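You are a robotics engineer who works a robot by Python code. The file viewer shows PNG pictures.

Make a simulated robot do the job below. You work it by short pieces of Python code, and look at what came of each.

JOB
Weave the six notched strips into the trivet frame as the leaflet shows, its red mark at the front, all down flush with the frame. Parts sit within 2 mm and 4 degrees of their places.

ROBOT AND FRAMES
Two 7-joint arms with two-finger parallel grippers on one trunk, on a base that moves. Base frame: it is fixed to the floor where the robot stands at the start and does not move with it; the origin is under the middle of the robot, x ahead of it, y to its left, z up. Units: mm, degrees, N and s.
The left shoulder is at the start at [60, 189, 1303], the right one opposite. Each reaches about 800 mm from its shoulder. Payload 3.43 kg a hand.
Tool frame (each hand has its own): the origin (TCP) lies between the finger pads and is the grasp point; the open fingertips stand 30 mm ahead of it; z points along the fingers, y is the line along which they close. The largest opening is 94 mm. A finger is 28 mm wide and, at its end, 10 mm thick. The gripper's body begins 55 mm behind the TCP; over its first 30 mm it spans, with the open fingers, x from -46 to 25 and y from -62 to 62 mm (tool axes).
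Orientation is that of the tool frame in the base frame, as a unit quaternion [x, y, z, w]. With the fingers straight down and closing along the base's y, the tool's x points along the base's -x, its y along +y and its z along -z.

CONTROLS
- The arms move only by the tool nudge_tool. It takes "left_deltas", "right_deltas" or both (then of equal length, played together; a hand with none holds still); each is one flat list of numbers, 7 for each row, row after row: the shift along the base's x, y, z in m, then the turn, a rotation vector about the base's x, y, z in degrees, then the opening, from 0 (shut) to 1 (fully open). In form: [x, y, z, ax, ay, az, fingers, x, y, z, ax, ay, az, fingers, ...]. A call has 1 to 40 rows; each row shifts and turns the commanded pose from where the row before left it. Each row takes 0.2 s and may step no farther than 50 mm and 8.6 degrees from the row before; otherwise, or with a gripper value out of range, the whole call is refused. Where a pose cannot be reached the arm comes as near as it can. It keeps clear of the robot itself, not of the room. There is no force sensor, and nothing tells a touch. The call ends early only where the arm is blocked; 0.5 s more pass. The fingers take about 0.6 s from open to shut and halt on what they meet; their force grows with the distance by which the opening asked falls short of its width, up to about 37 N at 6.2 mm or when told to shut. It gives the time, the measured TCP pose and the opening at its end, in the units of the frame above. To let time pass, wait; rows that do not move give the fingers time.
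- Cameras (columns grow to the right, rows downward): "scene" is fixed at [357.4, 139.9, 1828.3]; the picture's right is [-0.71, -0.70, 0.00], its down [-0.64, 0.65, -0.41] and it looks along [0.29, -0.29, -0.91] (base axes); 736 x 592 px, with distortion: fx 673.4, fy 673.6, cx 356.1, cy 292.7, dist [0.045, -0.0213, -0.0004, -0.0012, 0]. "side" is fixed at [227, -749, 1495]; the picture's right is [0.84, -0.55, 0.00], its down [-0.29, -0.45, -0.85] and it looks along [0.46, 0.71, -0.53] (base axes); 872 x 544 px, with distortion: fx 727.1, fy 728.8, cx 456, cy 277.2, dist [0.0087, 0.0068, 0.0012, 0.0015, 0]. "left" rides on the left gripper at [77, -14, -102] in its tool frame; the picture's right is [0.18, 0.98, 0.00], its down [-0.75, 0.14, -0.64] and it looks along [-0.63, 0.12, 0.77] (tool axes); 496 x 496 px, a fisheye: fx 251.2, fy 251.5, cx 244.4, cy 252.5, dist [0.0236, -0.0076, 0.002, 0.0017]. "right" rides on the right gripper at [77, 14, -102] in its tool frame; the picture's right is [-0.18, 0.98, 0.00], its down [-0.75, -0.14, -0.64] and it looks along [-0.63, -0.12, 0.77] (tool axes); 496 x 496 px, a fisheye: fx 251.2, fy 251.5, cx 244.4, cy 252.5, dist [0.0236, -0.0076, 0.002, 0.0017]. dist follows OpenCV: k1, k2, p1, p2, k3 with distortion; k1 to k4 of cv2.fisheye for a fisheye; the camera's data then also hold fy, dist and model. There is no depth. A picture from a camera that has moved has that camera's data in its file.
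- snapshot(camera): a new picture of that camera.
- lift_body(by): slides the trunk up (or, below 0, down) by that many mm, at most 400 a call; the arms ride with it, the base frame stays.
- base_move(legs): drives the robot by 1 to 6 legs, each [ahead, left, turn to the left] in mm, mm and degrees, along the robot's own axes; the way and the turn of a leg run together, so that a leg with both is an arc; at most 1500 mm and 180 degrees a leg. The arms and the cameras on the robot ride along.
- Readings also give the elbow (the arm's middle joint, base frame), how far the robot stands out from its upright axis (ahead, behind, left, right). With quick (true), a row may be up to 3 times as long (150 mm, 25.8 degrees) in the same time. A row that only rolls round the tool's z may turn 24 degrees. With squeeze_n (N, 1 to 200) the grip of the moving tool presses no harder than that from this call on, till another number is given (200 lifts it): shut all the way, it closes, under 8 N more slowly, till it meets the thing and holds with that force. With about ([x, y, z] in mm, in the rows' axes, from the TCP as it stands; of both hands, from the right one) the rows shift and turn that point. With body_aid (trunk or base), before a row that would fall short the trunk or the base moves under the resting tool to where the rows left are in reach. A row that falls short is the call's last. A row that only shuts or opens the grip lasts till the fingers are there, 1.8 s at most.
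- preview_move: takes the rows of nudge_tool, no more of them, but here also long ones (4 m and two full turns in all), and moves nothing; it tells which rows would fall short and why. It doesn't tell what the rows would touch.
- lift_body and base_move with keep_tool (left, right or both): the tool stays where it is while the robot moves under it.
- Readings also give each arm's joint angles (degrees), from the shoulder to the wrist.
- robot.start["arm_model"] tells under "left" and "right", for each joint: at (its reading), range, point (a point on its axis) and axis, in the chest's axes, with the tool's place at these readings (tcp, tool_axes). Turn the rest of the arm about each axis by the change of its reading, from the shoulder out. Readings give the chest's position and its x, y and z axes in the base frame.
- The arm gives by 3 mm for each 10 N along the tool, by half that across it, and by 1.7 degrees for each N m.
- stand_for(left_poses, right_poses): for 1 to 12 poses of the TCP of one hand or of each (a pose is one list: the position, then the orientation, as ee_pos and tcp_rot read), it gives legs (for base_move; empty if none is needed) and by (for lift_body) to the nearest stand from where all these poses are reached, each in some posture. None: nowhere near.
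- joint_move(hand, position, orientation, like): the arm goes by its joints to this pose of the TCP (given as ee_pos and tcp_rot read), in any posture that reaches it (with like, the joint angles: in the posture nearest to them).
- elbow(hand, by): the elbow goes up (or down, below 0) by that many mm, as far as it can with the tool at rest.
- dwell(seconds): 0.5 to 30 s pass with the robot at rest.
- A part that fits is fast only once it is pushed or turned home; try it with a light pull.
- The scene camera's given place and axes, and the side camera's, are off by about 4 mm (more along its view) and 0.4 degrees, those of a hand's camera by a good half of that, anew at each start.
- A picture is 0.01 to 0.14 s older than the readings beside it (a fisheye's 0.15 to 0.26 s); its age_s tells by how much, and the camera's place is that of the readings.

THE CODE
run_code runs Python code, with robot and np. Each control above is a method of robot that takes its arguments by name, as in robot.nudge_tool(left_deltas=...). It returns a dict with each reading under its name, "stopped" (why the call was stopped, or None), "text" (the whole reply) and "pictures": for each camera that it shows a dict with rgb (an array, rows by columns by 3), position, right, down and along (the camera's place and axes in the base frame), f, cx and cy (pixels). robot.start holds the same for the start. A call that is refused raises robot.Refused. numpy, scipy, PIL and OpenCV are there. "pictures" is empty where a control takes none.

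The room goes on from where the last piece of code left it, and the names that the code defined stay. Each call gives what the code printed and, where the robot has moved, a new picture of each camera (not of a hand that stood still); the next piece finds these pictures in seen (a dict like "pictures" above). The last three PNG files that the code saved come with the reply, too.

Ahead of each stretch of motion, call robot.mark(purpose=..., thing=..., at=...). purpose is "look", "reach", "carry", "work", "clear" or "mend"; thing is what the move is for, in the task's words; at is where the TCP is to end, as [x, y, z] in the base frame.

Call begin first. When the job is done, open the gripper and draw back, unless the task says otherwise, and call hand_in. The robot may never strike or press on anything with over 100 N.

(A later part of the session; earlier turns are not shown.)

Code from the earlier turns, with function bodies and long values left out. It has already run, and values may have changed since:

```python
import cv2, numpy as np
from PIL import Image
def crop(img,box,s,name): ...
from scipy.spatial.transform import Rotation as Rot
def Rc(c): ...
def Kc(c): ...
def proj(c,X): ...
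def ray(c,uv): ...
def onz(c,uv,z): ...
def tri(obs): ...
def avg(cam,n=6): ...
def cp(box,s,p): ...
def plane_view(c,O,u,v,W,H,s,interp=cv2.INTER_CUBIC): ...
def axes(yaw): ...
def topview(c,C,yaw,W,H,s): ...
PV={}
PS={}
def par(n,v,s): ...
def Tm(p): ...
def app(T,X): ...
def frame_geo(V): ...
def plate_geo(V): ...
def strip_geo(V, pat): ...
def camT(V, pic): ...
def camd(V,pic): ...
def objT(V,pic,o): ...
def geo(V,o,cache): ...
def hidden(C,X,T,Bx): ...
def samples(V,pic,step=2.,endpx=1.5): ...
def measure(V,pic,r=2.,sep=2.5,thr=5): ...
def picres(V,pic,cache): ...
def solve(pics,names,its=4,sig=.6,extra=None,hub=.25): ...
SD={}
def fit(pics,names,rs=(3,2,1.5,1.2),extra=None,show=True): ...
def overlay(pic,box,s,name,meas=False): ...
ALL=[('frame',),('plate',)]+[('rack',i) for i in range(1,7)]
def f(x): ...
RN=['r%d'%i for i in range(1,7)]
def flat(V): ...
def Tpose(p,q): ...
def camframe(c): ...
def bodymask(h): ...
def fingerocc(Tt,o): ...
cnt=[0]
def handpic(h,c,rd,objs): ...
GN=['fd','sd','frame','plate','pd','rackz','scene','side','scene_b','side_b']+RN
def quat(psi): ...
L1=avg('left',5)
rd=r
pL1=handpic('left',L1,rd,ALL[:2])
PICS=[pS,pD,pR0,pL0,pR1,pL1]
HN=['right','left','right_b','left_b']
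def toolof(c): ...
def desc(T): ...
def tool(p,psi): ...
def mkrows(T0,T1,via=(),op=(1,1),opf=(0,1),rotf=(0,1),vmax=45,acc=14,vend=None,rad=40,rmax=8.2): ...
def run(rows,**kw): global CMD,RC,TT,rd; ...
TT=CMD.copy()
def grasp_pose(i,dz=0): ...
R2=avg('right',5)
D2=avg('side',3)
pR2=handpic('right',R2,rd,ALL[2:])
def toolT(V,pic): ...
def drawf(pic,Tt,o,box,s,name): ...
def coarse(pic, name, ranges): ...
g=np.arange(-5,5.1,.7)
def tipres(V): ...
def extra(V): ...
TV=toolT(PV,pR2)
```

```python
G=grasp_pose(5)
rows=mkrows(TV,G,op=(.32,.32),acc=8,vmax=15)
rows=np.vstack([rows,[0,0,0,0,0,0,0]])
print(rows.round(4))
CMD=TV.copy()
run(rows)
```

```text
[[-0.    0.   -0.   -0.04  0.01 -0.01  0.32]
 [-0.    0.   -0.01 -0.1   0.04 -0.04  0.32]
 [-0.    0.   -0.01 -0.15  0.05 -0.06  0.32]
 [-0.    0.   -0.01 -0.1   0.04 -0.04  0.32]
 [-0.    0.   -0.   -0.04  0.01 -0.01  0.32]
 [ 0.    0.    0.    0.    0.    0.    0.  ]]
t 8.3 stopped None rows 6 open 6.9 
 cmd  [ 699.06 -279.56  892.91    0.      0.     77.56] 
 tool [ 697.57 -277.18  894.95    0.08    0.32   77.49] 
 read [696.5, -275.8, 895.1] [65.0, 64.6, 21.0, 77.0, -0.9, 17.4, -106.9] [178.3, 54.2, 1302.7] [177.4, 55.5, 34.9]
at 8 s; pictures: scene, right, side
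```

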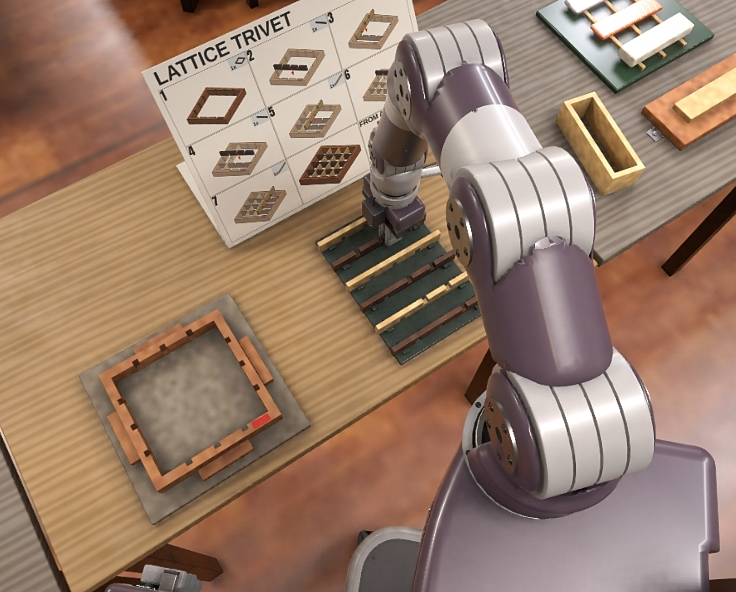

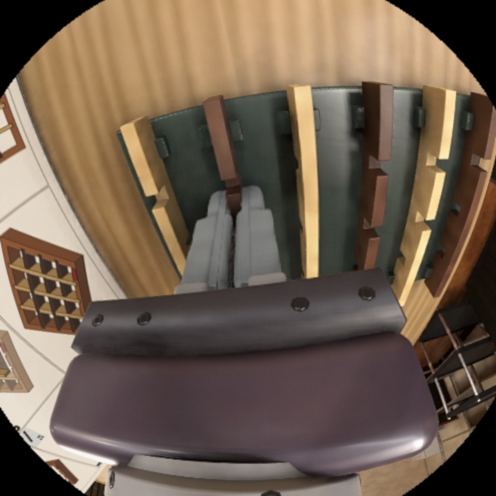

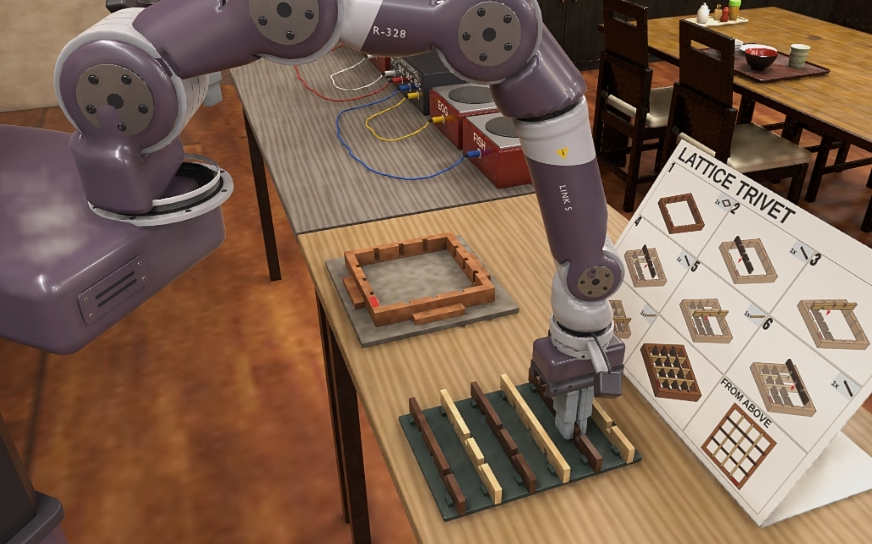

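```python
def fingerocc(Tt,o):
    a=max(o/2-.5,1)
    B=[((-15.5,a,5),(15.5,a+15,32)),((-17.5,a,-60),(17.5,a+22,10)),((-20,a,-60),(22,a+25,-40))]
    B+=[((b[0][0],-b[1][1],b[0][2]),(b[1][0],-b[0][1],b[1][2])) for b in B]
    B+=[((-48,-66,-130),(28,66,-53)),((-60,-60,-260),(60,60,-130)),((50,-15,-140),(115,45,-80))]
    return [(Tt,np.array(B,float))]
def newpic(objs,guess=None,n=4):
    c=avg('right',n);p=handpic('right',c,rd,objs);PS[p['n']]=np.array([1.5,1.5,1.5,.2,.2,.2])
    if guess is not None:
        T=toolof(c);PV[p['n']]=np.r_[guess[:3,3]-T[:3,3],Rot.from_matrix(guess[:3,:3]@T[:3,:3].T).as_euler('xyz',degrees=True)]
    setocc(p);return p
def setocc(p):
    p['occ']=[(T,B[:6]) for T,B in fingerocc(toolT(PV,p),p['rd']['right_opening'])]
def T2p(T): return np.r_[T[:3,3],Rot.from_matrix(T[:3,:3]).as_euler('xyz',degrees=True)]
pR3=newpic([('rack',i) for i in(1,2,3,4,6)],CMD)
g=np.arange(-2,2.1,.5);coarse(pR3,pR3['n'],[g,g,g])
fit([pR3],[pR3['n']],rs=(3,2,1.5,1.2));setocc(pR3)
TV=toolT(PV,pR3);print(desc(TV))
r5=PV['r5'];par('s5',[r5[0],r5[1],PV['rackz'][0],0,0,r5[2]],[1,1,.3,.1,1,.5])
pR3['objs']=pR3['objs']+[('free',5,'s5')]
fit([pR3],[pR3['n'],'s5'],rs=(2,1.5,1.2))
TV=toolT(PV,pR3);H=np.linalg.inv(TV)@Tm(PV['s5']);print(desc(TV),H.round(4))
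overlay(pR3,(110,70,496,310),3.5,'a.png');overlay(pR3,(180,85,290,230),8,'b.png')
```

```text
coarse [-1.5  0.5  1.5  0.   0.   0. ]
res [('right', 2049, 0.129)]
n6 [ 0.45 -1.   -0.37  0.04 -0.01  0.27] +- [0.08 0.09 0.04 0.03 0.03 0.02]
[ 698.02 -278.18  894.59    0.08    0.28   77.76]
res [('right', 2278, 0.129)]
n6 [ 0.46 -0.99 -0.37  0.04 -0.01  0.27] +- [0.08 0.09 0.04 0.03 0.03 0.02]
s5 [ 702.97 -258.28  879.     -0.01    0.12  -12.56] +- [0.16 0.14 0.26 0.1  0.43 0.13]
[ 698.03 -278.17  894.58    0.08    0.28   77.76] [[  0.01  -1.     0.   -20.56]
 [ -1.    -0.01  -0.    -0.63]
 [  0.    -0.    -1.    15.48]
 [  0.     0.     0.     1.  ]]
at 8 s; pictures: a.png, b.png
```

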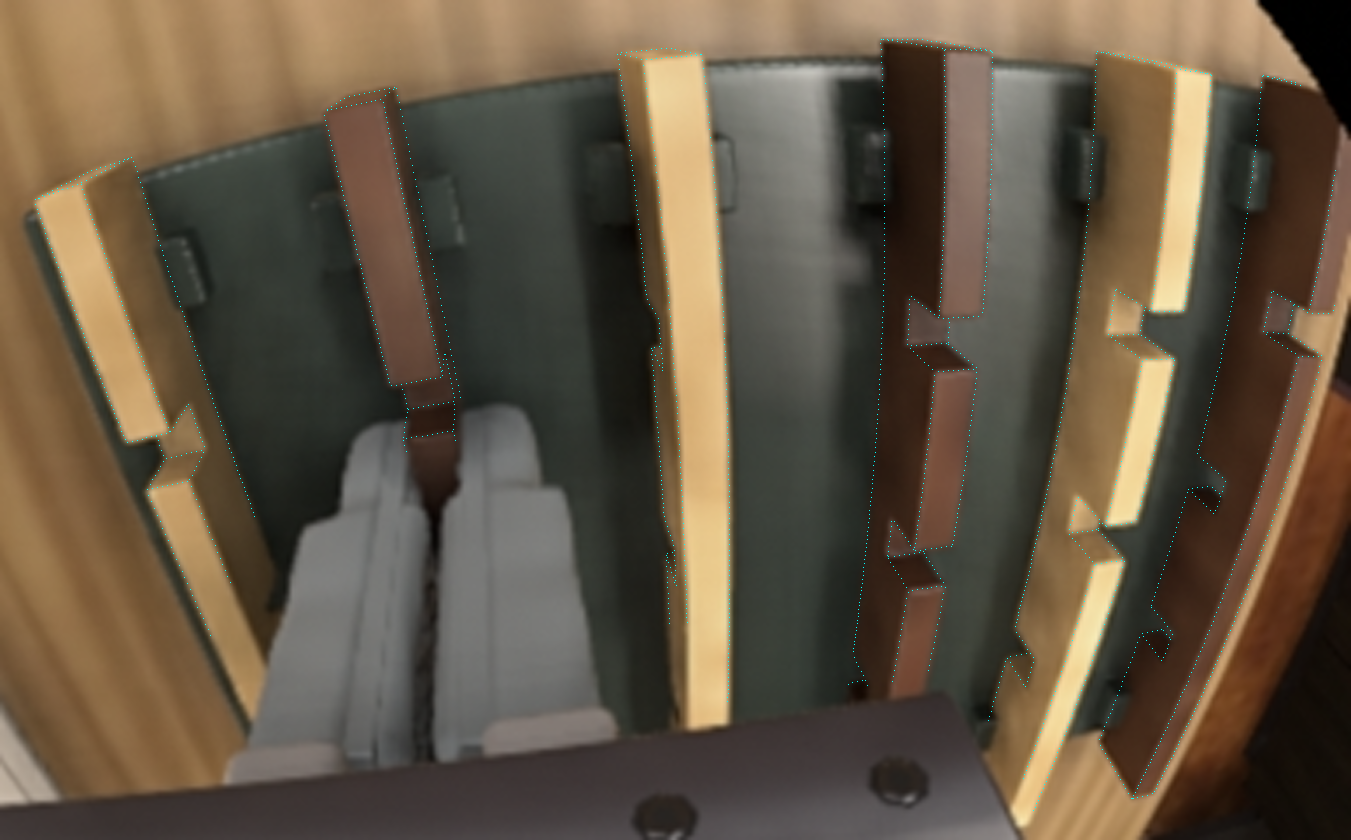

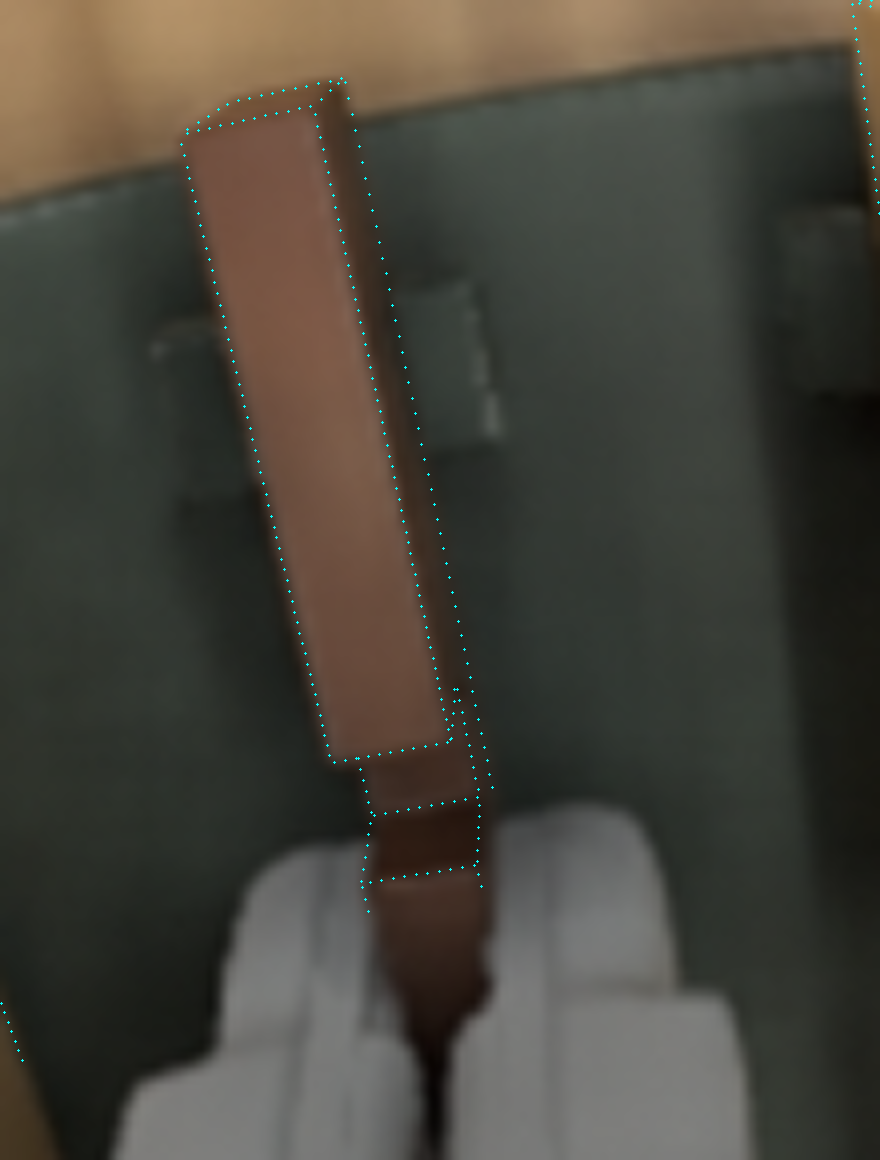

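```python
def slotT(step,dz=0):
    p=PV['fd'][4]
    loc={2:[-p,0,dz,0,0,0],4:[0,0,dz,0,0,0],6:[p,0,dz,0,0,0],3:[0,p,dz,0,0,90],5:[0,0,dz,0,0,90],7:[0,-p,dz,0,0,90]}[step]
    return Tm(PV['frame'])@Tm(loc)
hS=21.5
B=slotT(2,hS+5)@np.linalg.inv(H);print(desc(B))
zc=955
rows=mkrows(TV,B,via=[[*TV[:2,3],zc],[*B[:2,3],zc]],op=(0,0),rotf=(.1,.9),acc=10,vend=6,rad=45,vmax=42)
print((rows[:,:3]*1000).round(1))
robot.mark(purpose='carry',thing='first dark strip into the front slots of the frame',at=[float(x) for x in (slotT(2)@np.linalg.inv(H))[:3,3]])
CMD=TV.copy();run(rows)
```

```text
[670.12 107.62 926.66  -0.04   0.27  77.88]
[[  0.    0.    5.2]
 [  0.    0.   14.2]
 [ -0.3   3.8  22.7]
 [ -1.9  26.   17. ]
 [ -2.8  39.3   1.3]
 [ -2.9  39.9   0. ]
 [ -2.9  39.9   0. ]
 [ -2.9  39.9   0. ]
 [ -2.9  39.9   0. ]
 [ -2.9  39.7   0. ]
 [ -2.6  35.7   0. ]
 [ -2.2  30.3   0. ]
 [ -1.8  24.8  -0.9]
 [ -1.4  18.7  -4.8]
 [ -0.6   7.9 -10.8]
 [ -0.    0.   -8.6]
 [  0.    0.   -3.2]]
t 12.1 stopped None rows 17 open 6.9 
 cmd  [670.12 107.62 926.66  -0.04   0.27  77.88] 
 tool [669.25 107.65 924.65   0.13   0.3   77.61] 
 read [669.0, 107.8, 926.9] [7.5, 53.0, 27.7, 87.6, -0.8, 11.8, -49.4] [177.4, 55.8, 1302.8] [177.4, 55.5, 34.9]
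at 12 s; pictures: scene, right, side
```

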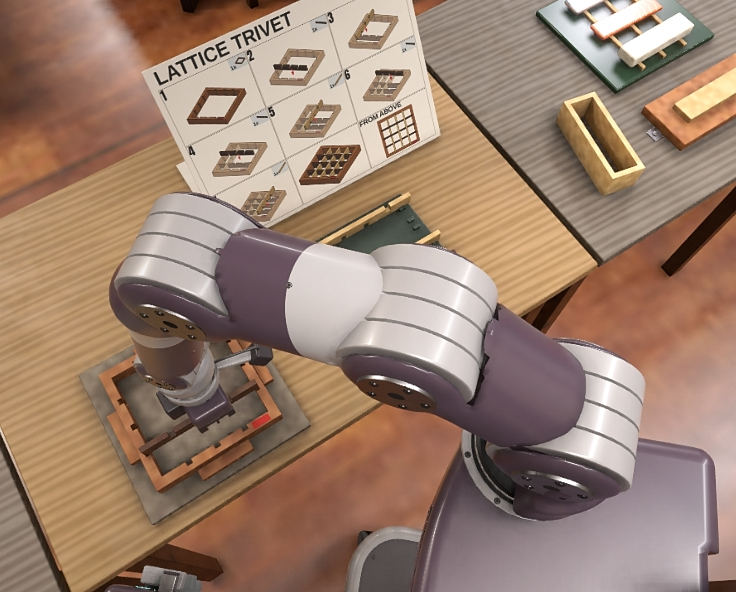

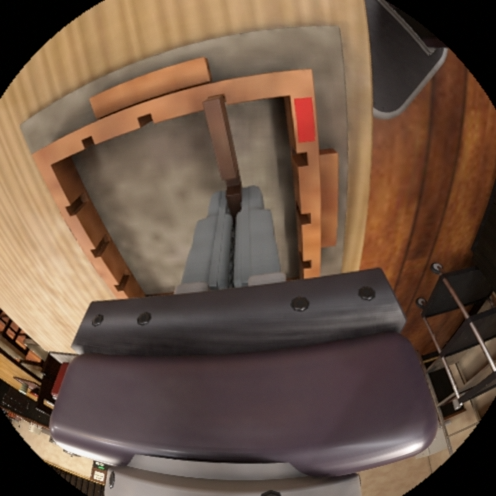

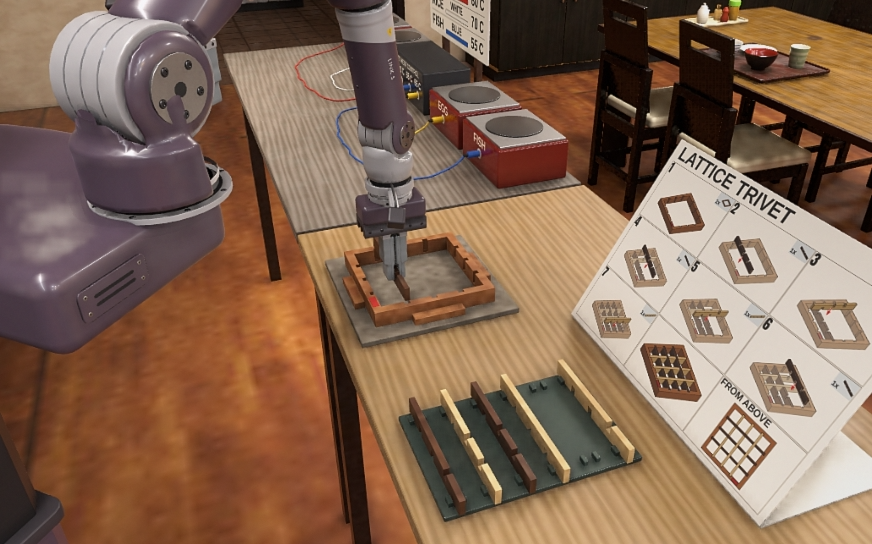

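```python
FR=[('frame',),('plate',)]
def others(objs,Tt,o,n=3):
    out=[]
    for cam in('scene','side','left'):
        c=avg(cam,n);p=dict(c=c,cam=cam,objs=objs,occ=fingerocc(Tt,o))
        if cam=='left':
            p['n']=pL1['n'];p['c']=dict(c,**{k:L1[k] for k in('position','right','down','along')});p['mask']=pL1['mask'];p['occ']=p['occ']+pL1['occ']
        out.append(p)
    return out
def inframe(T): return T2p(np.linalg.inv(Tm(PV['frame']))@T)
pR4=newpic(FR,CMD)
g=np.arange(-3,3.1,.6);coarse(pR4,pR4['n'],[g,g,g])
fit([pR4],[pR4['n']],rs=(3,2,1.5));setocc(pR4)
par('h5',T2p(H),[.5,.6,.5,.3,.5,.4])
ob=FR+[('held',5,'h5',pR4)];pR4['objs']=ob
O4=others(ob,toolT(PV,pR4),7)
fit([pR4],[pR4['n'],'h5'],rs=(2,1.5,1.2));print('hand only',inframe(toolT(PV,pR4)@Tm(PV['h5'])))
fit([pR4]+O4,[pR4['n'],'h5'],rs=(2,1.5,1.2));print('all',inframe(toolT(PV,pR4)@Tm(PV['h5'])),T2p(H))
overlay(pR4,(15,15,355,305),4,'a.png');overlay(O4[0],(90,340,300,500),6,'b.png');overlay(O4[2],(30,90,170,230),7,'c.png')
```

```text
coarse [-0.6 -0.6 -1.2  0.   0.   0. ]
res [('right', 1602, 0.159)]
n7 [ 0.64 -0.    1.57 -0.19  0.04  0.03] +- [0.14 0.16 0.1  0.06 0.05 0.02]
res [('right', 1890, 0.135)]
n7 [ 0.59 -0.16  1.48 -0.13  0.03  0.03] +- [0.14 0.14 0.1  0.05 0.05 0.02]
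h5 [ -20.26   -0.75   15.78 -179.65   -0.4   -89.88] +- [0.23 0.19 0.43 0.29 0.2  0.13]
hand only [-43.13  -0.54  25.61  -0.08   0.53  -0.04]
res [('right', 1850, 0.136), ('scene', 813, 0.101), ('side', 913, 0.118), ('left', 456, 0.139)]
n7 [ 0.76 -0.28  1.56 -0.09  0.07  0.04] +- [0.13 0.14 0.09 0.05 0.04 0.02]
h5 [ -19.55   -0.6    14.29 -179.76   -0.29  -89.78] +- [0.15 0.15 0.28 0.2  0.19 0.09]
all [-43.11  -1.32  27.2   -0.17   0.47  -0.13] [ -20.56   -0.63   15.48 -179.73   -0.04  -89.68]
at 12 s; pictures: a.png, b.png, c.png
```

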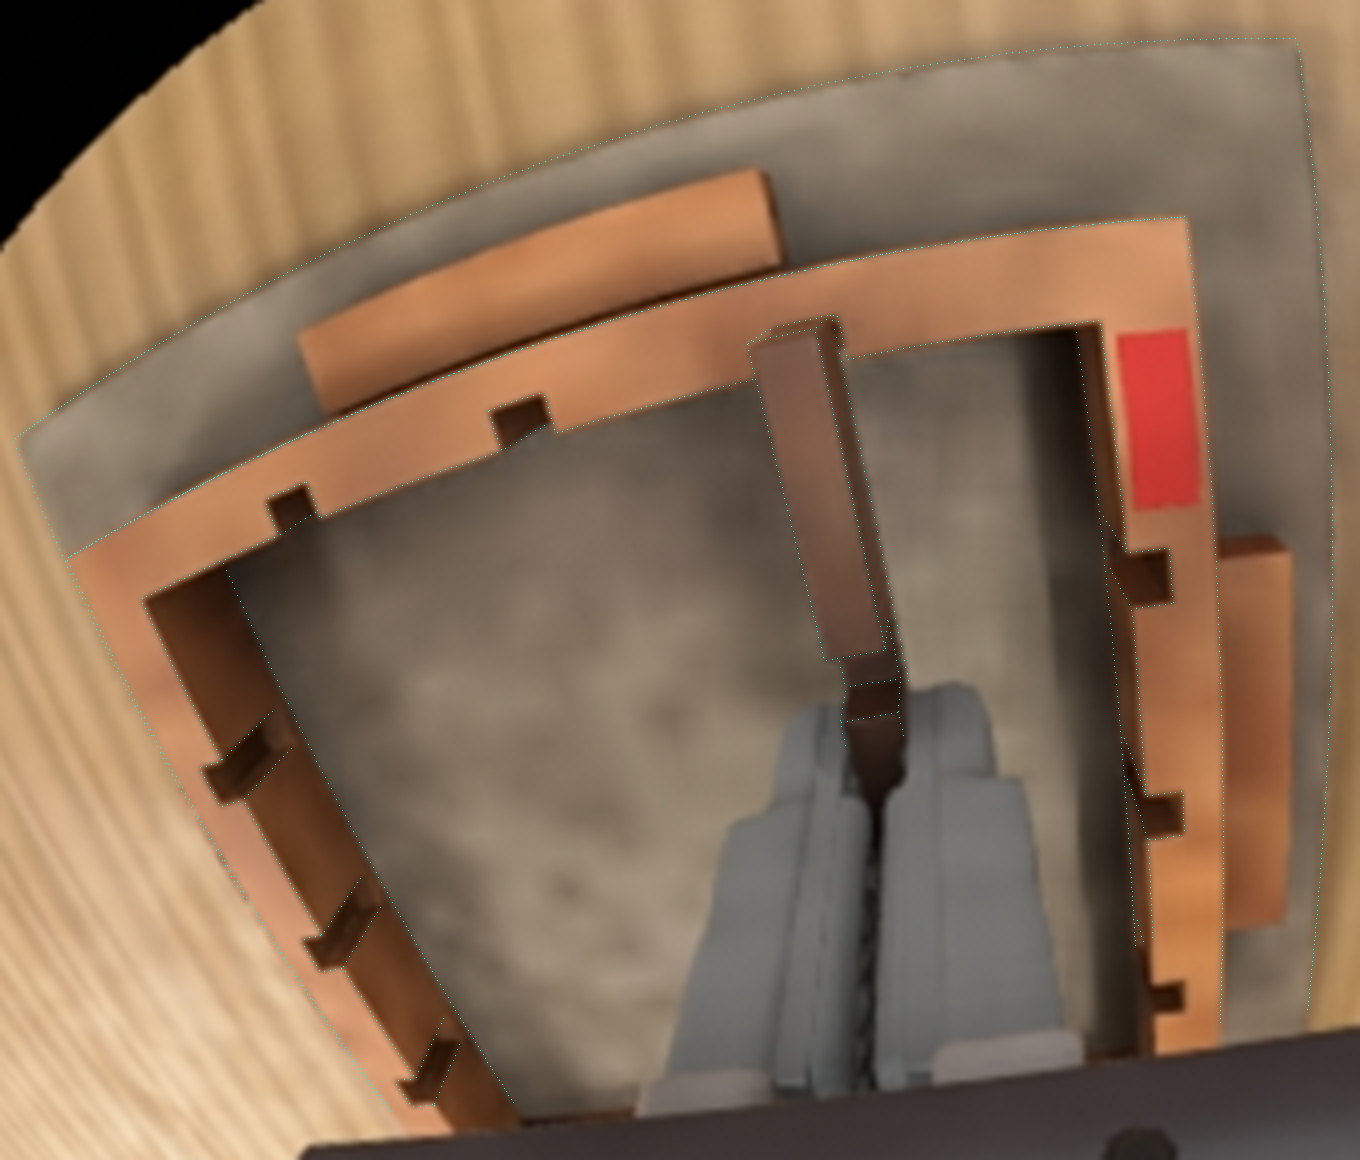

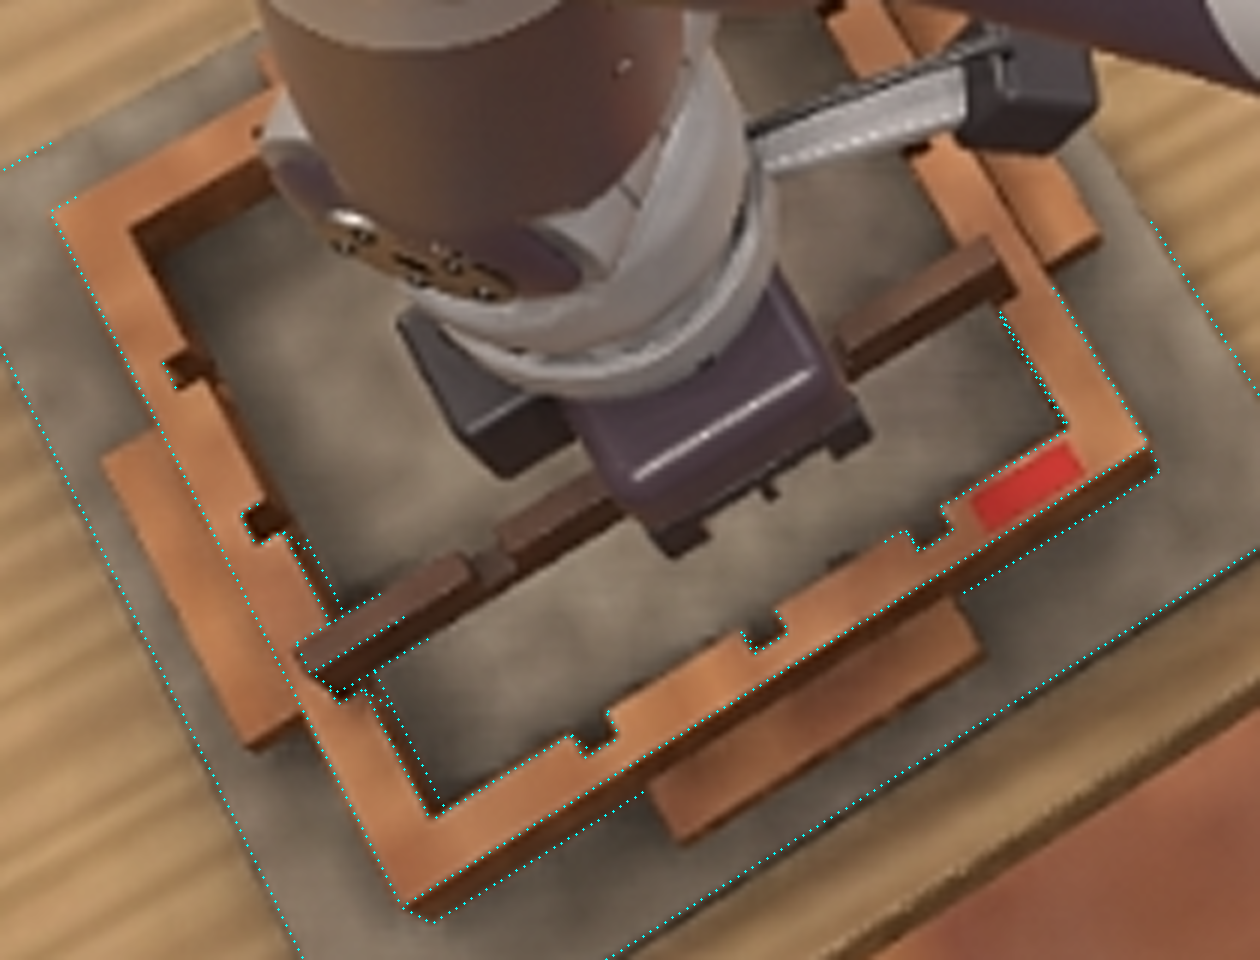

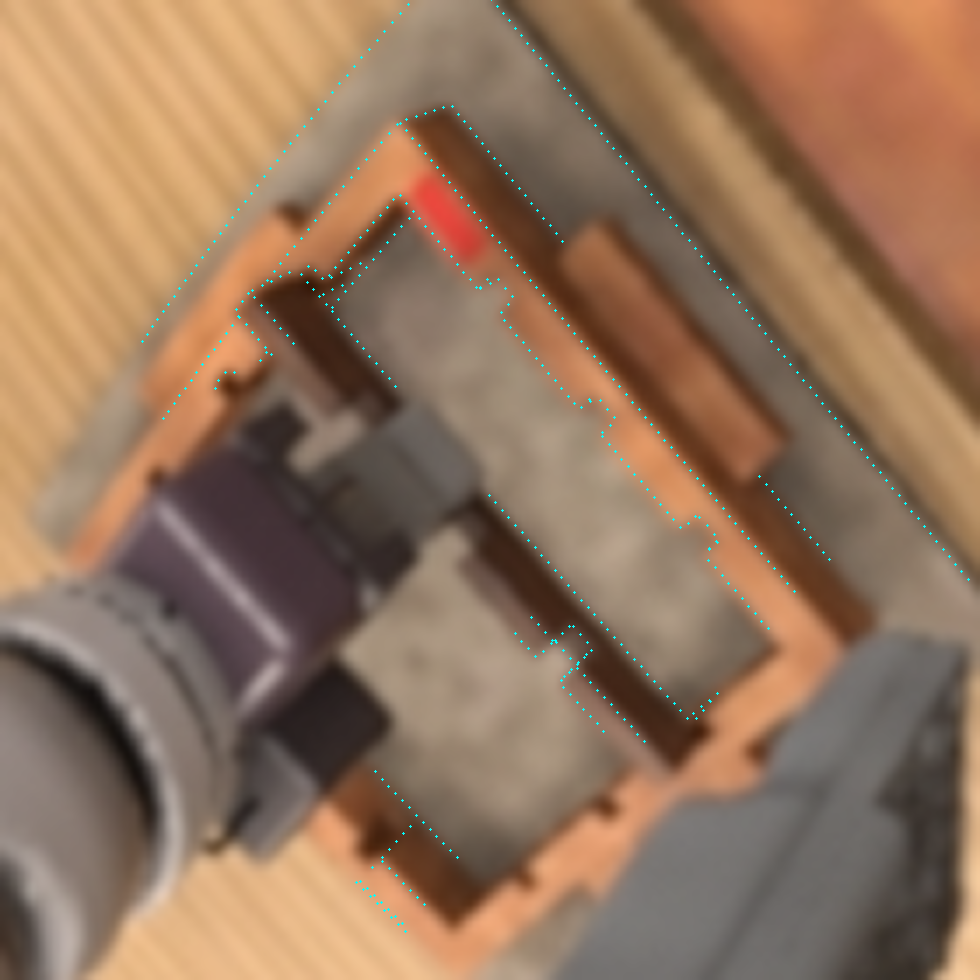

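```python
def fingerocc(Tt,o):
    a=max(o/2-.5,1)
    B=[((-15.5,a,5),(15.5,a+15,32)),((-17.5,a,-60),(17.5,a+22,10)),((-20,a,-60),(22,a+25,-40))]
    B+=[((b[0][0],-b[1][1],b[0][2]),(b[1][0],-b[0][1],b[1][2])) for b in B]
    B+=[((-48,-35,-110),(0,35,-53)),((-28,-64,-110),(28,64,-53)),((-42,-42,-260),(42,42,-100)),((62,-3,-132),(104,36,-95))]
    return [(Tt,np.array(B,float))]
def others(objs,Tt,o,n=3):
    out=[]
    for cam in('scene','side','left'):
        c=avg(cam,n);p=dict(c=c,cam=cam,objs=objs,occ=fingerocc(Tt,o))
        if cam=='left':
            cnt[0]+=1;p['n']='n%d'%cnt[0];par(p['n'],PV[pL1['n']],[1,1,1,.1,.1,.1])
            p['c']=dict(c,**{k:L1[k] for k in('position','right','down','along')});p['mask']=pL1['mask'];p['occ']=p['occ']+pL1['occ']
        out.append(p)
    return out
O4=others(ob,toolT(PV,pR4),7)
PICS2=PICS+[pR3,pR4]+O4
def noslip(V):
    a=T2p(np.linalg.inv(toolT(V,pR3))@Tm(V['s5']));b=V['h5'];return [(a[0]-b[0])/.15,(a[2]-b[2])/.15,(V['s5'][2]-V['rackz'][0])/.1]
PS['h5']=np.array([2,2,2,.3,.5,.4]);PS['s5']=np.array([3,3,3,.1,1,.5])
fit(PICS2,GN+HN+['fe','s5','h5']+[p['n'] for p in PICS2 if 'n' in p],rs=(1.5,1.2),extra=lambda V:extra(V)+noslip(V))
print('all',inframe(toolT(PV,pR4)@Tm(PV['h5'])))
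overlay(O4[0],(90,340,300,500),6,'b.png');overlay(O4[1],(330,220,510,335),7,'c.png');overlay(pR4,(130,60,330,230),7,'a.png',True)
```

```text
res [('scene', 2890, 0.084), ('side', 2714, 0.105), ('right', 871, 0.165), ('left', 542, 0.136), ('right', 1912, 0.096), ('left', 627, 0.105), ('right', 2040, 0.129), ('right', 2267, 0.13), ('right', 2118, 0.157), ('scene', 1157, 0.11), ('side', 942, 0.127), ('left', 520, 0.116)]
fd [96.02 82.45 88.9   4.54 43.03 26.13] +- [0.17 0.15 0.17 0.05 0.09 0.09]
sd [87.92  3.84 21.47  4.46] +- [0.17 0.01 0.06 0.03]
frame [716.97 118.47 884.15  -0.01   0.   -12.44] +- [0.79 0.82 1.02 0.01 0.01 0.07]
plate [716.69 118.24 857.96   0.01  -0.   -12.41] +- [0.79 0.82 1.04 0.01 0.01 0.08]
pd [124.53] +- [0.23]
rackz [878.89] +- [1.02]
scene [-1.4  -2.15  6.84  0.21 -0.09 -0.2 ] +- [1.13 1.01 1.6  0.05 0.06 0.07]
side [-4.26 -0.23 -1.35 -0.03  0.09  0.15] +- [1.11 0.87 1.66 0.03 0.06 0.05]
scene_b [0.13] +- [0.04]
side_b [0.2] +- [0.04]
r1 [ 539.04 -222.03  -12.41] +- [0.66 0.7  0.08]
r2 [ 580.12 -231.01  -12.4 ] +- [0.67 0.7  0.08]
r3 [ 621.22 -240.12  -12.53] +- [0.69 0.71 0.08]
r4 [ 662.34 -248.95  -12.41] +- [0.71 0.73 0.08]
r5 [ 703.35 -258.22  -12.44] +- [0.74 0.74 0.08]
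r6 [ 744.38 -267.16  -12.45] +- [0.78 0.76 0.08]
right [ 2.13  1.05 -0.02 -0.13  0.2  -0.15] +- [0.2  0.39 0.94 0.08 0.08 0.09]
left [ 0.03 -0.26 -0.47 -0.05 -0.01 -0.18] +- [0.93 1.   1.17 0.1  0.1  0.09]
right_b [0.47] +- [0.04]
left_b [0.94] +- [0.09]
fe [0.84] +- [0.18]
s5 [ 702.59 -258.18  878.96   -0.03    0.1   -12.57] +- [0.76 0.74 1.02 0.1  0.41 0.15]
h5 [ -20.33   -0.54   15.21 -179.78   -0.35  -89.79] +- [0.55 0.25 0.89 0.2  0.2  0.12]
n1 [ 0.37  0.63 -0.25 -0.15 -0.08  0.06] +- [0.9  1.   1.03 0.1  0.12 0.09]
n2 [ 0.04 -0.84  0.03 -0.15  0.02  0.12] +- [1.09 1.11 1.06 0.11 0.13 0.1 ]
n3 [-0.33  0.92  1.08  0.03 -0.03  0.03] +- [0.76 0.73 0.73 0.09 0.1  0.08]
n4 [-1.07  0.22  1.41  0.02 -0.13  0.04] +- [0.91 1.15 1.12 0.12 0.12 0.1 ]
n5 [ 0.3  -1.1  -1.49  0.17  0.03  0.1 ] +- [0.68 0.76 0.68 0.09 0.09 0.08]
n6 [ 0.14 -0.73 -0.58  0.07 -0.01  0.23] +- [0.68 0.76 0.7  0.08 0.08 0.08]
n7 [ 0.97 -0.01  1.39 -0.1   0.17 -0.  ] +- [0.7  0.73 0.7  0.09 0.09 0.08]
n8 [-0.63  0.35  0.37  0.01 -0.13  0.08] +- [0.79 0.86 0.83 0.09 0.09 0.08]
all [-42.88  -0.44  26.52  -0.22   0.62  -0.16]
at 12 s; pictures: b.png, c.png, a.png
```

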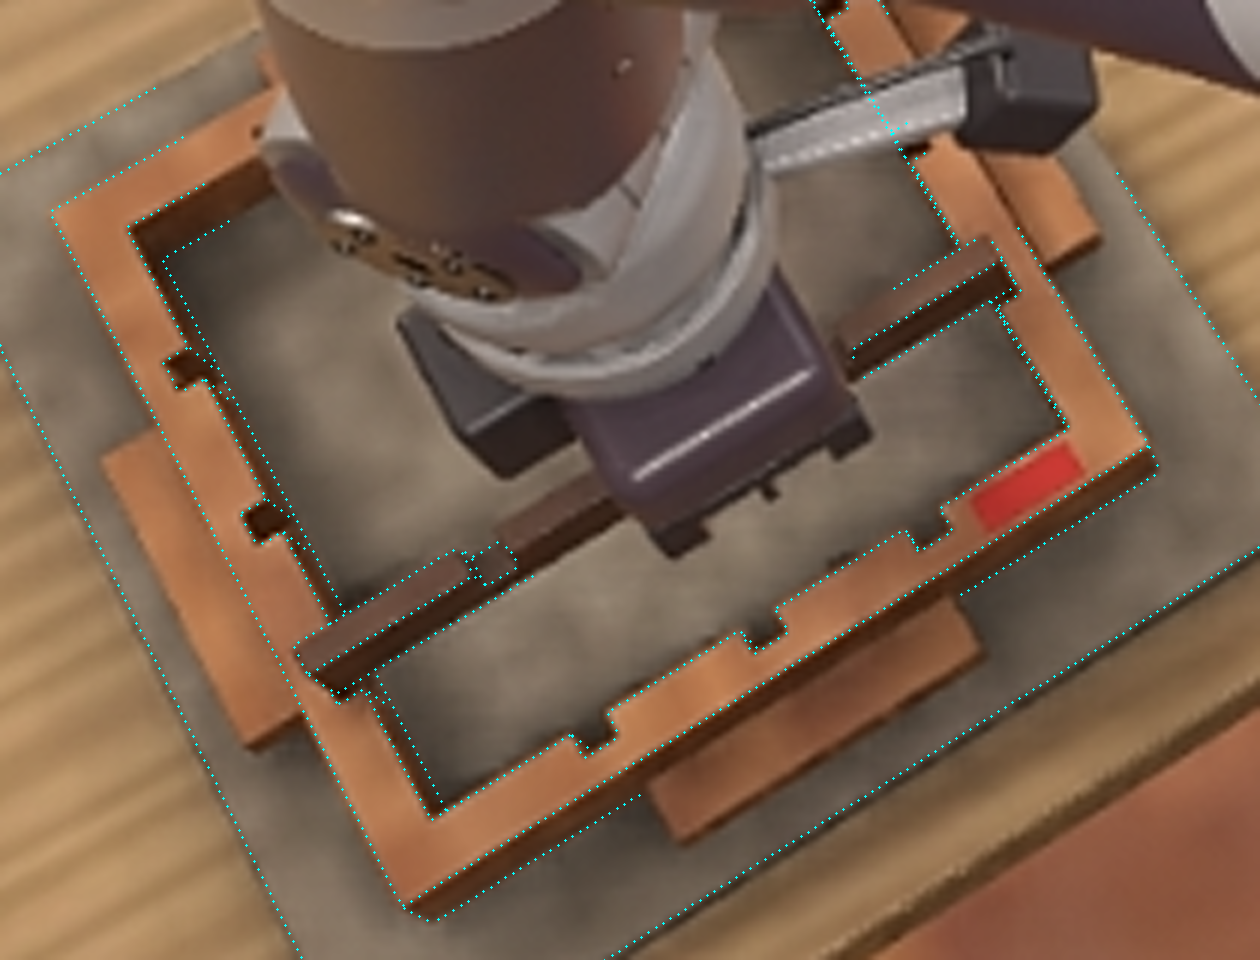

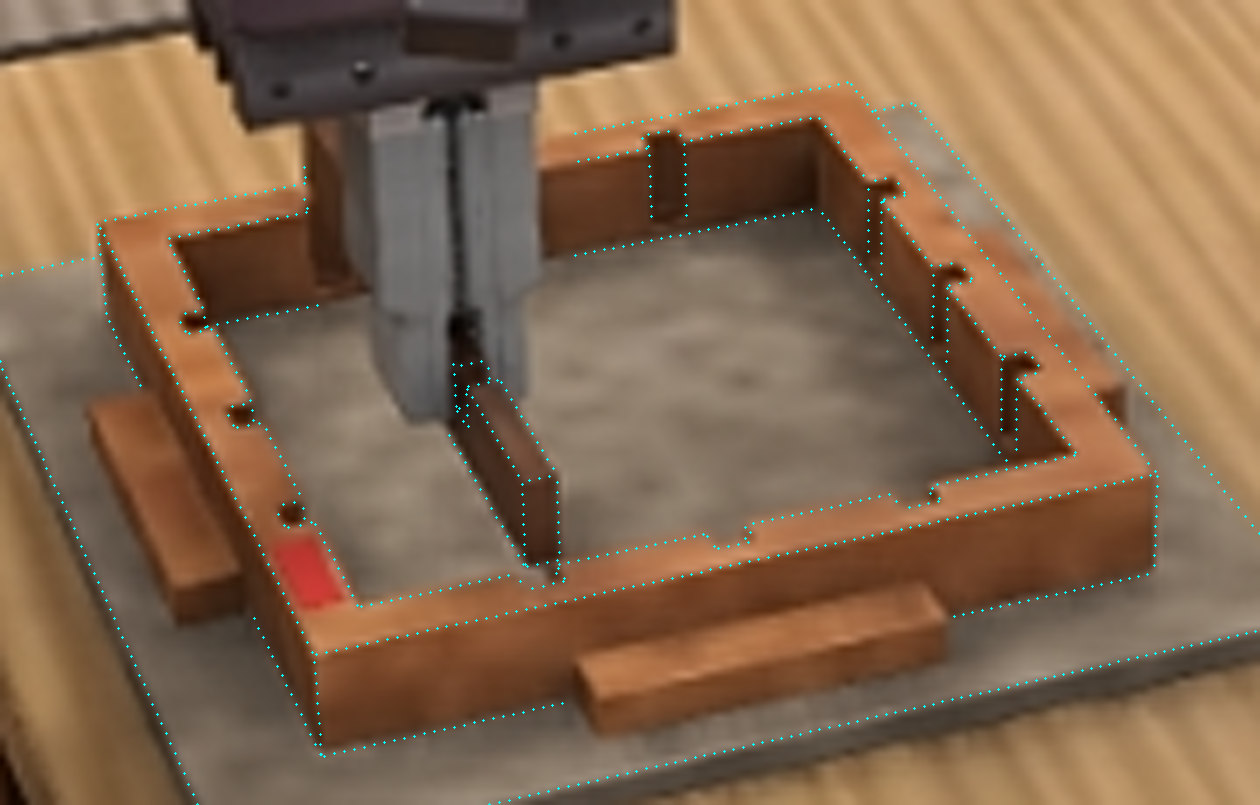

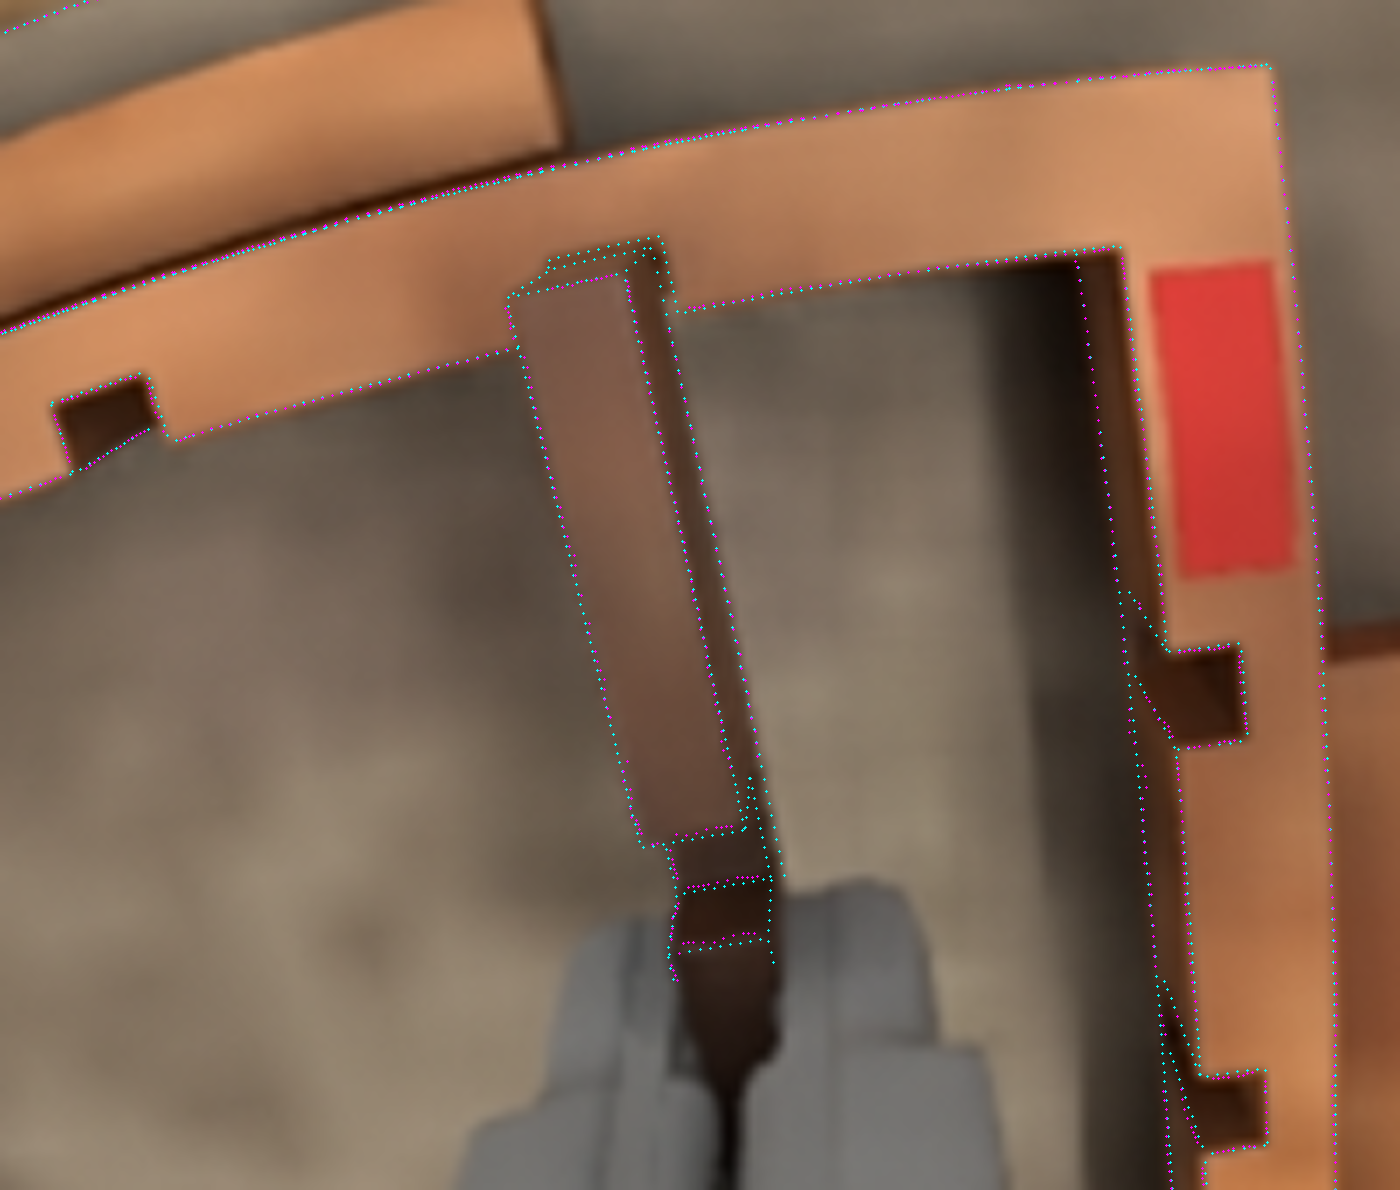

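```python
def edgeres(p,minn=8):
    r=picres(PV,p,{});m=p['m']
    for oi,o in enumerate(p['objs']):
        E=geo(PV,o,{})[0]
        for ei in np.unique(m['ei'][m['oi']==oi]):
            k=(m['oi']==oi)&(m['ei']==ei)
            if k.sum()>=minn and abs(np.median(r[k]))>.25: print(p['cam'],o[0],E[ei].round(0).tolist(),k.sum(),round(np.median(r[k]),2),round(m['con'][k].mean(),2))
edgeres(pR4,5)
for p in O4: edgeres(p,6)
```

```text
right frame [[82.0, -48.0, 0.0], [82.0, -48.0, -21.0]] 15 0.31 -0.29
right frame [[82.0, -5.0, 0.0], [82.0, -5.0, -21.0]] 14 0.27 -0.28
right frame [[82.0, 38.0, 0.0], [82.0, 38.0, -21.0]] 13 0.27 -0.23
right frame [[82.0, 48.0, 0.0], [82.0, 48.0, -21.0]] 14 0.26 0.24
right frame [[-82.0, -5.0, 0.0], [-89.0, -5.0, 0.0]] 8 -0.26 -0.48
right frame [[-82.0, 5.0, 0.0], [-82.0, 5.0, -21.0]] 8 0.57 -0.14
right frame [[-5.0, -82.0, 0.0], [-5.0, -89.0, 0.0]] 8 0.28 0.51
right frame [[38.0, -82.0, 0.0], [38.0, -89.0, 0.0]] 7 0.3 0.58
right plate [[125.0, 125.0, 0.0], [125.0, -125.0, 0.0]] 113 0.89 -0.06
right plate [[-125.0, -125.0, 0.0], [-125.0, 125.0, 0.0]] 160 0.41 -0.03
right held [[-4.0, -39.0, 0.0], [4.0, -39.0, 0.0]] 11 -1.03 -0.16
right held [[4.0, -39.0, -11.0], [4.0, -47.0, -11.0]] 6 -0.45 -0.21
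right held [[-4.0, -39.0, -11.0], [4.0, -39.0, -11.0]] 12 -0.78 0.21
right held [[4.0, -47.0, 0.0], [4.0, -88.0, 0.0]] 51 -0.36 0.03
right held [[-4.0, -47.0, 0.0], [4.0, -47.0, 0.0]] 10 -1.0 0.13
scene frame [[-82.0, -82.0, -26.0], [82.0, -82.0, -26.0]] 39 -0.58 0.21
scene plate [[125.0, 125.0, 0.0], [125.0, -125.0, 0.0]] 38 0.63 -0.06
scene plate [[125.0, -125.0, 0.0], [-125.0, -125.0, 0.0]] 46 -0.29 0.08
side frame [[-82.0, -82.0, 0.0], [-48.0, -82.0, 0.0]] 18 0.33 -0.0
side frame [[5.0, -82.0, 0.0], [38.0, -82.0, 0.0]] 17 0.29 0.04
side plate [[125.0, -125.0, 0.0], [-125.0, -125.0, 0.0]] 116 0.29 0.26
left frame [[82.0, -82.0, -26.0], [82.0, 82.0, -26.0]] 11 0.31 -0.14
left plate [[125.0, 125.0, 0.0], [125.0, -125.0, 0.0]] 10 1.15 -0.05
left held [[4.0, 88.0, 0.0], [4.0, 47.0, 0.0]] 9 0.31 -0.04
left held [[4.0, 39.0, 0.0], [4.0, 4.0, 0.0]] 14 0.3 -0.17
at 12 s; pictures: none, as the robot has not moved
```

```python
def fit(pics,names,rs=(3,2,1.5,1.2),extra=None,show=True):
    for k,r in enumerate(rs):
        for p in pics: measure(PV,p,r,sep=max(2.3,r))
        solve(pics,names,its=6,extra=extra,hub=max(.35,r/2.5))
    if show:
        print('res',[(p['cam'],len(p['m']['s']),round(float(np.median(np.abs(picres(PV,p,{})))),3)) for p in pics if len(p['m']['s'])])
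        for n in names: print(n,PV[n],'+-',SD[n])
for p in PICS2:
    p['objs']=[o for o in p['objs'] if o[0]!='plate']
GN=['fd','sd','frame','rackz','scene','side','scene_b','side_b']+RN
fit(PICS2,GN+HN+['fe','s5','h5']+[p['n'] for p in PICS2 if 'n' in p],rs=(2,1.5,1.2,1.2),extra=lambda V:tipres(V)+noslip(V))
print('all',inframe(toolT(PV,pR4)@Tm(PV['h5'])))
edgeres(pR4,5)
for p in O4: edgeres(p,6)
```

```text
res [('scene', 2400, 0.073), ('side', 2445, 0.095), ('right', 819, 0.165), ('left', 415, 0.099), ('right', 1631, 0.08), ('left', 416, 0.077), ('right', 2027, 0.126), ('right', 2264, 0.128), ('right', 1594, 0.129), ('scene', 820, 0.095), ('side', 672, 0.109), ('left', 363, 0.117)]
fd [96.   82.44 88.89  4.53 43.05 25.87] +- [0.18 0.15 0.17 0.04 0.08 0.09]
sd [87.98  3.84 21.47  4.45] +- [0.17 0.01 0.06 0.03]
frame [717.17 118.55 885.09  -0.     0.   -12.46] +- [0.79 0.82 1.03 0.01 0.01 0.07]
rackz [879.01] +- [1.02]
scene [-0.71 -0.96  6.73  0.29 -0.14 -0.15] +- [1.15 1.03 1.62 0.05 0.06 0.07]
side [-4.13  0.65 -1.96  0.05  0.1   0.16] +- [1.11 0.88 1.68 0.03 0.06 0.05]
scene_b [0.12] +- [0.04]
side_b [0.15] +- [0.04]
r1 [ 539.29 -221.81  -12.44] +- [0.66 0.7  0.08]
r2 [ 580.4  -230.82  -12.43] +- [0.67 0.7  0.08]
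r3 [ 621.52 -239.97  -12.57] +- [0.69 0.71 0.08]
r4 [ 662.65 -248.81  -12.44] +- [0.71 0.73 0.08]
r5 [ 703.71 -258.1   -12.49] +- [0.74 0.74 0.08]
r6 [ 744.75 -267.1   -12.5 ] +- [0.78 0.76 0.08]
right [ 2.15  1.12 -0.32 -0.15  0.2  -0.13] +- [0.2  0.39 0.95 0.08 0.08 0.09]
left [ 0.   -0.36 -0.46 -0.11 -0.05 -0.19] +- [0.93 1.01 1.18 0.1  0.1  0.09]
right_b [0.46] +- [0.03]
left_b [0.96] +- [0.09]
fe [0.87] +- [0.18]
s5 [ 702.89 -258.07  879.12   -0.04    0.17  -12.58] +- [0.76 0.74 1.03 0.09 0.38 0.14]
h5 [ -20.26   -0.52   14.94 -179.7    -0.36  -89.81] +- [0.55 0.25 0.89 0.19 0.19 0.12]
n1 [ 0.4   0.81 -0.16 -0.12 -0.07  0.03] +- [0.89 0.99 1.01 0.1  0.12 0.09]
n2 [ 0.07 -0.83  0.16 -0.06  0.    0.08] +- [1.09 1.11 1.07 0.11 0.13 0.1 ]
n3 [-0.4   0.57  1.24  0.09 -0.09  0.05] +- [0.76 0.73 0.73 0.09 0.1  0.08]
n4 [-1.16  0.16  1.28  0.01 -0.18  0.04] +- [0.91 1.16 1.19 0.13 0.12 0.11]
n5 [ 0.64 -0.94 -1.57  0.15  0.03  0.09] +- [0.68 0.76 0.68 0.09 0.09 0.08]
n6 [ 0.47 -0.56 -0.65  0.04 -0.02  0.22] +- [0.68 0.76 0.7  0.08 0.08 0.08]
n7 [ 1.12  0.05  1.97 -0.06  0.14  0.  ] +- [0.7  0.73 0.7  0.09 0.09 0.08]
n8 [-0.62  0.33  0.33 -0.   -0.15  0.08] +- [0.79 0.86 0.86 0.09 0.08 0.08]
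all [-42.92  -0.54  26.46  -0.1    0.61  -0.12]
right frame [[96.0, -96.0, 0.0], [96.0, 96.0, 0.0]] 74 0.28 0.01
right frame [[82.0, -48.0, 0.0], [82.0, -48.0, -21.0]] 15 0.27 -0.29
right frame [[82.0, 39.0, 0.0], [82.0, 39.0, -21.0]] 14 0.26 -0.21
right frame [[-82.0, -5.0, 0.0], [-89.0, -5.0, 0.0]] 9 -0.33 -0.48
right frame [[-82.0, 5.0, 0.0], [-82.0, 5.0, -21.0]] 8 0.59 -0.14
right frame [[-82.0, -39.0, 0.0], [-82.0, -39.0, -21.0]] 7 -0.31 -0.12
right frame [[-82.0, -82.0, 0.0], [-48.0, -82.0, 0.0]] 46 -0.26 0.29
right held [[-4.0, -39.0, 0.0], [4.0, -39.0, 0.0]] 11 -0.6 -0.13
right held [[4.0, -39.0, -11.0], [4.0, -47.0, -11.0]] 5 -0.44 -0.21
right held [[-4.0, -39.0, -11.0], [4.0, -39.0, -11.0]] 11 -0.52 0.21
right held [[4.0, -47.0, 0.0], [4.0, -88.0, 0.0]] 51 -0.34 0.03
right held [[-4.0, -47.0, 0.0], [4.0, -47.0, 0.0]] 10 -0.7 0.13
right held [[-4.0, -88.0, 0.0], [4.0, -88.0, 0.0]] 8 0.53 -0.06
scene frame [[-82.0, -82.0, -26.0], [82.0, -82.0, -26.0]] 40 -0.52 0.21
left frame [[82.0, -82.0, -26.0], [82.0, 82.0, -26.0]] 10 0.37 -0.14
left held [[4.0, 88.0, 0.0], [4.0, 47.0, 0.0]] 9 0.29 -0.05
left held [[4.0, 39.0, 0.0], [4.0, 4.0, 0.0]] 15 0.28 -0.17
at 12 s; pictures: none, as the robot has not moved
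```

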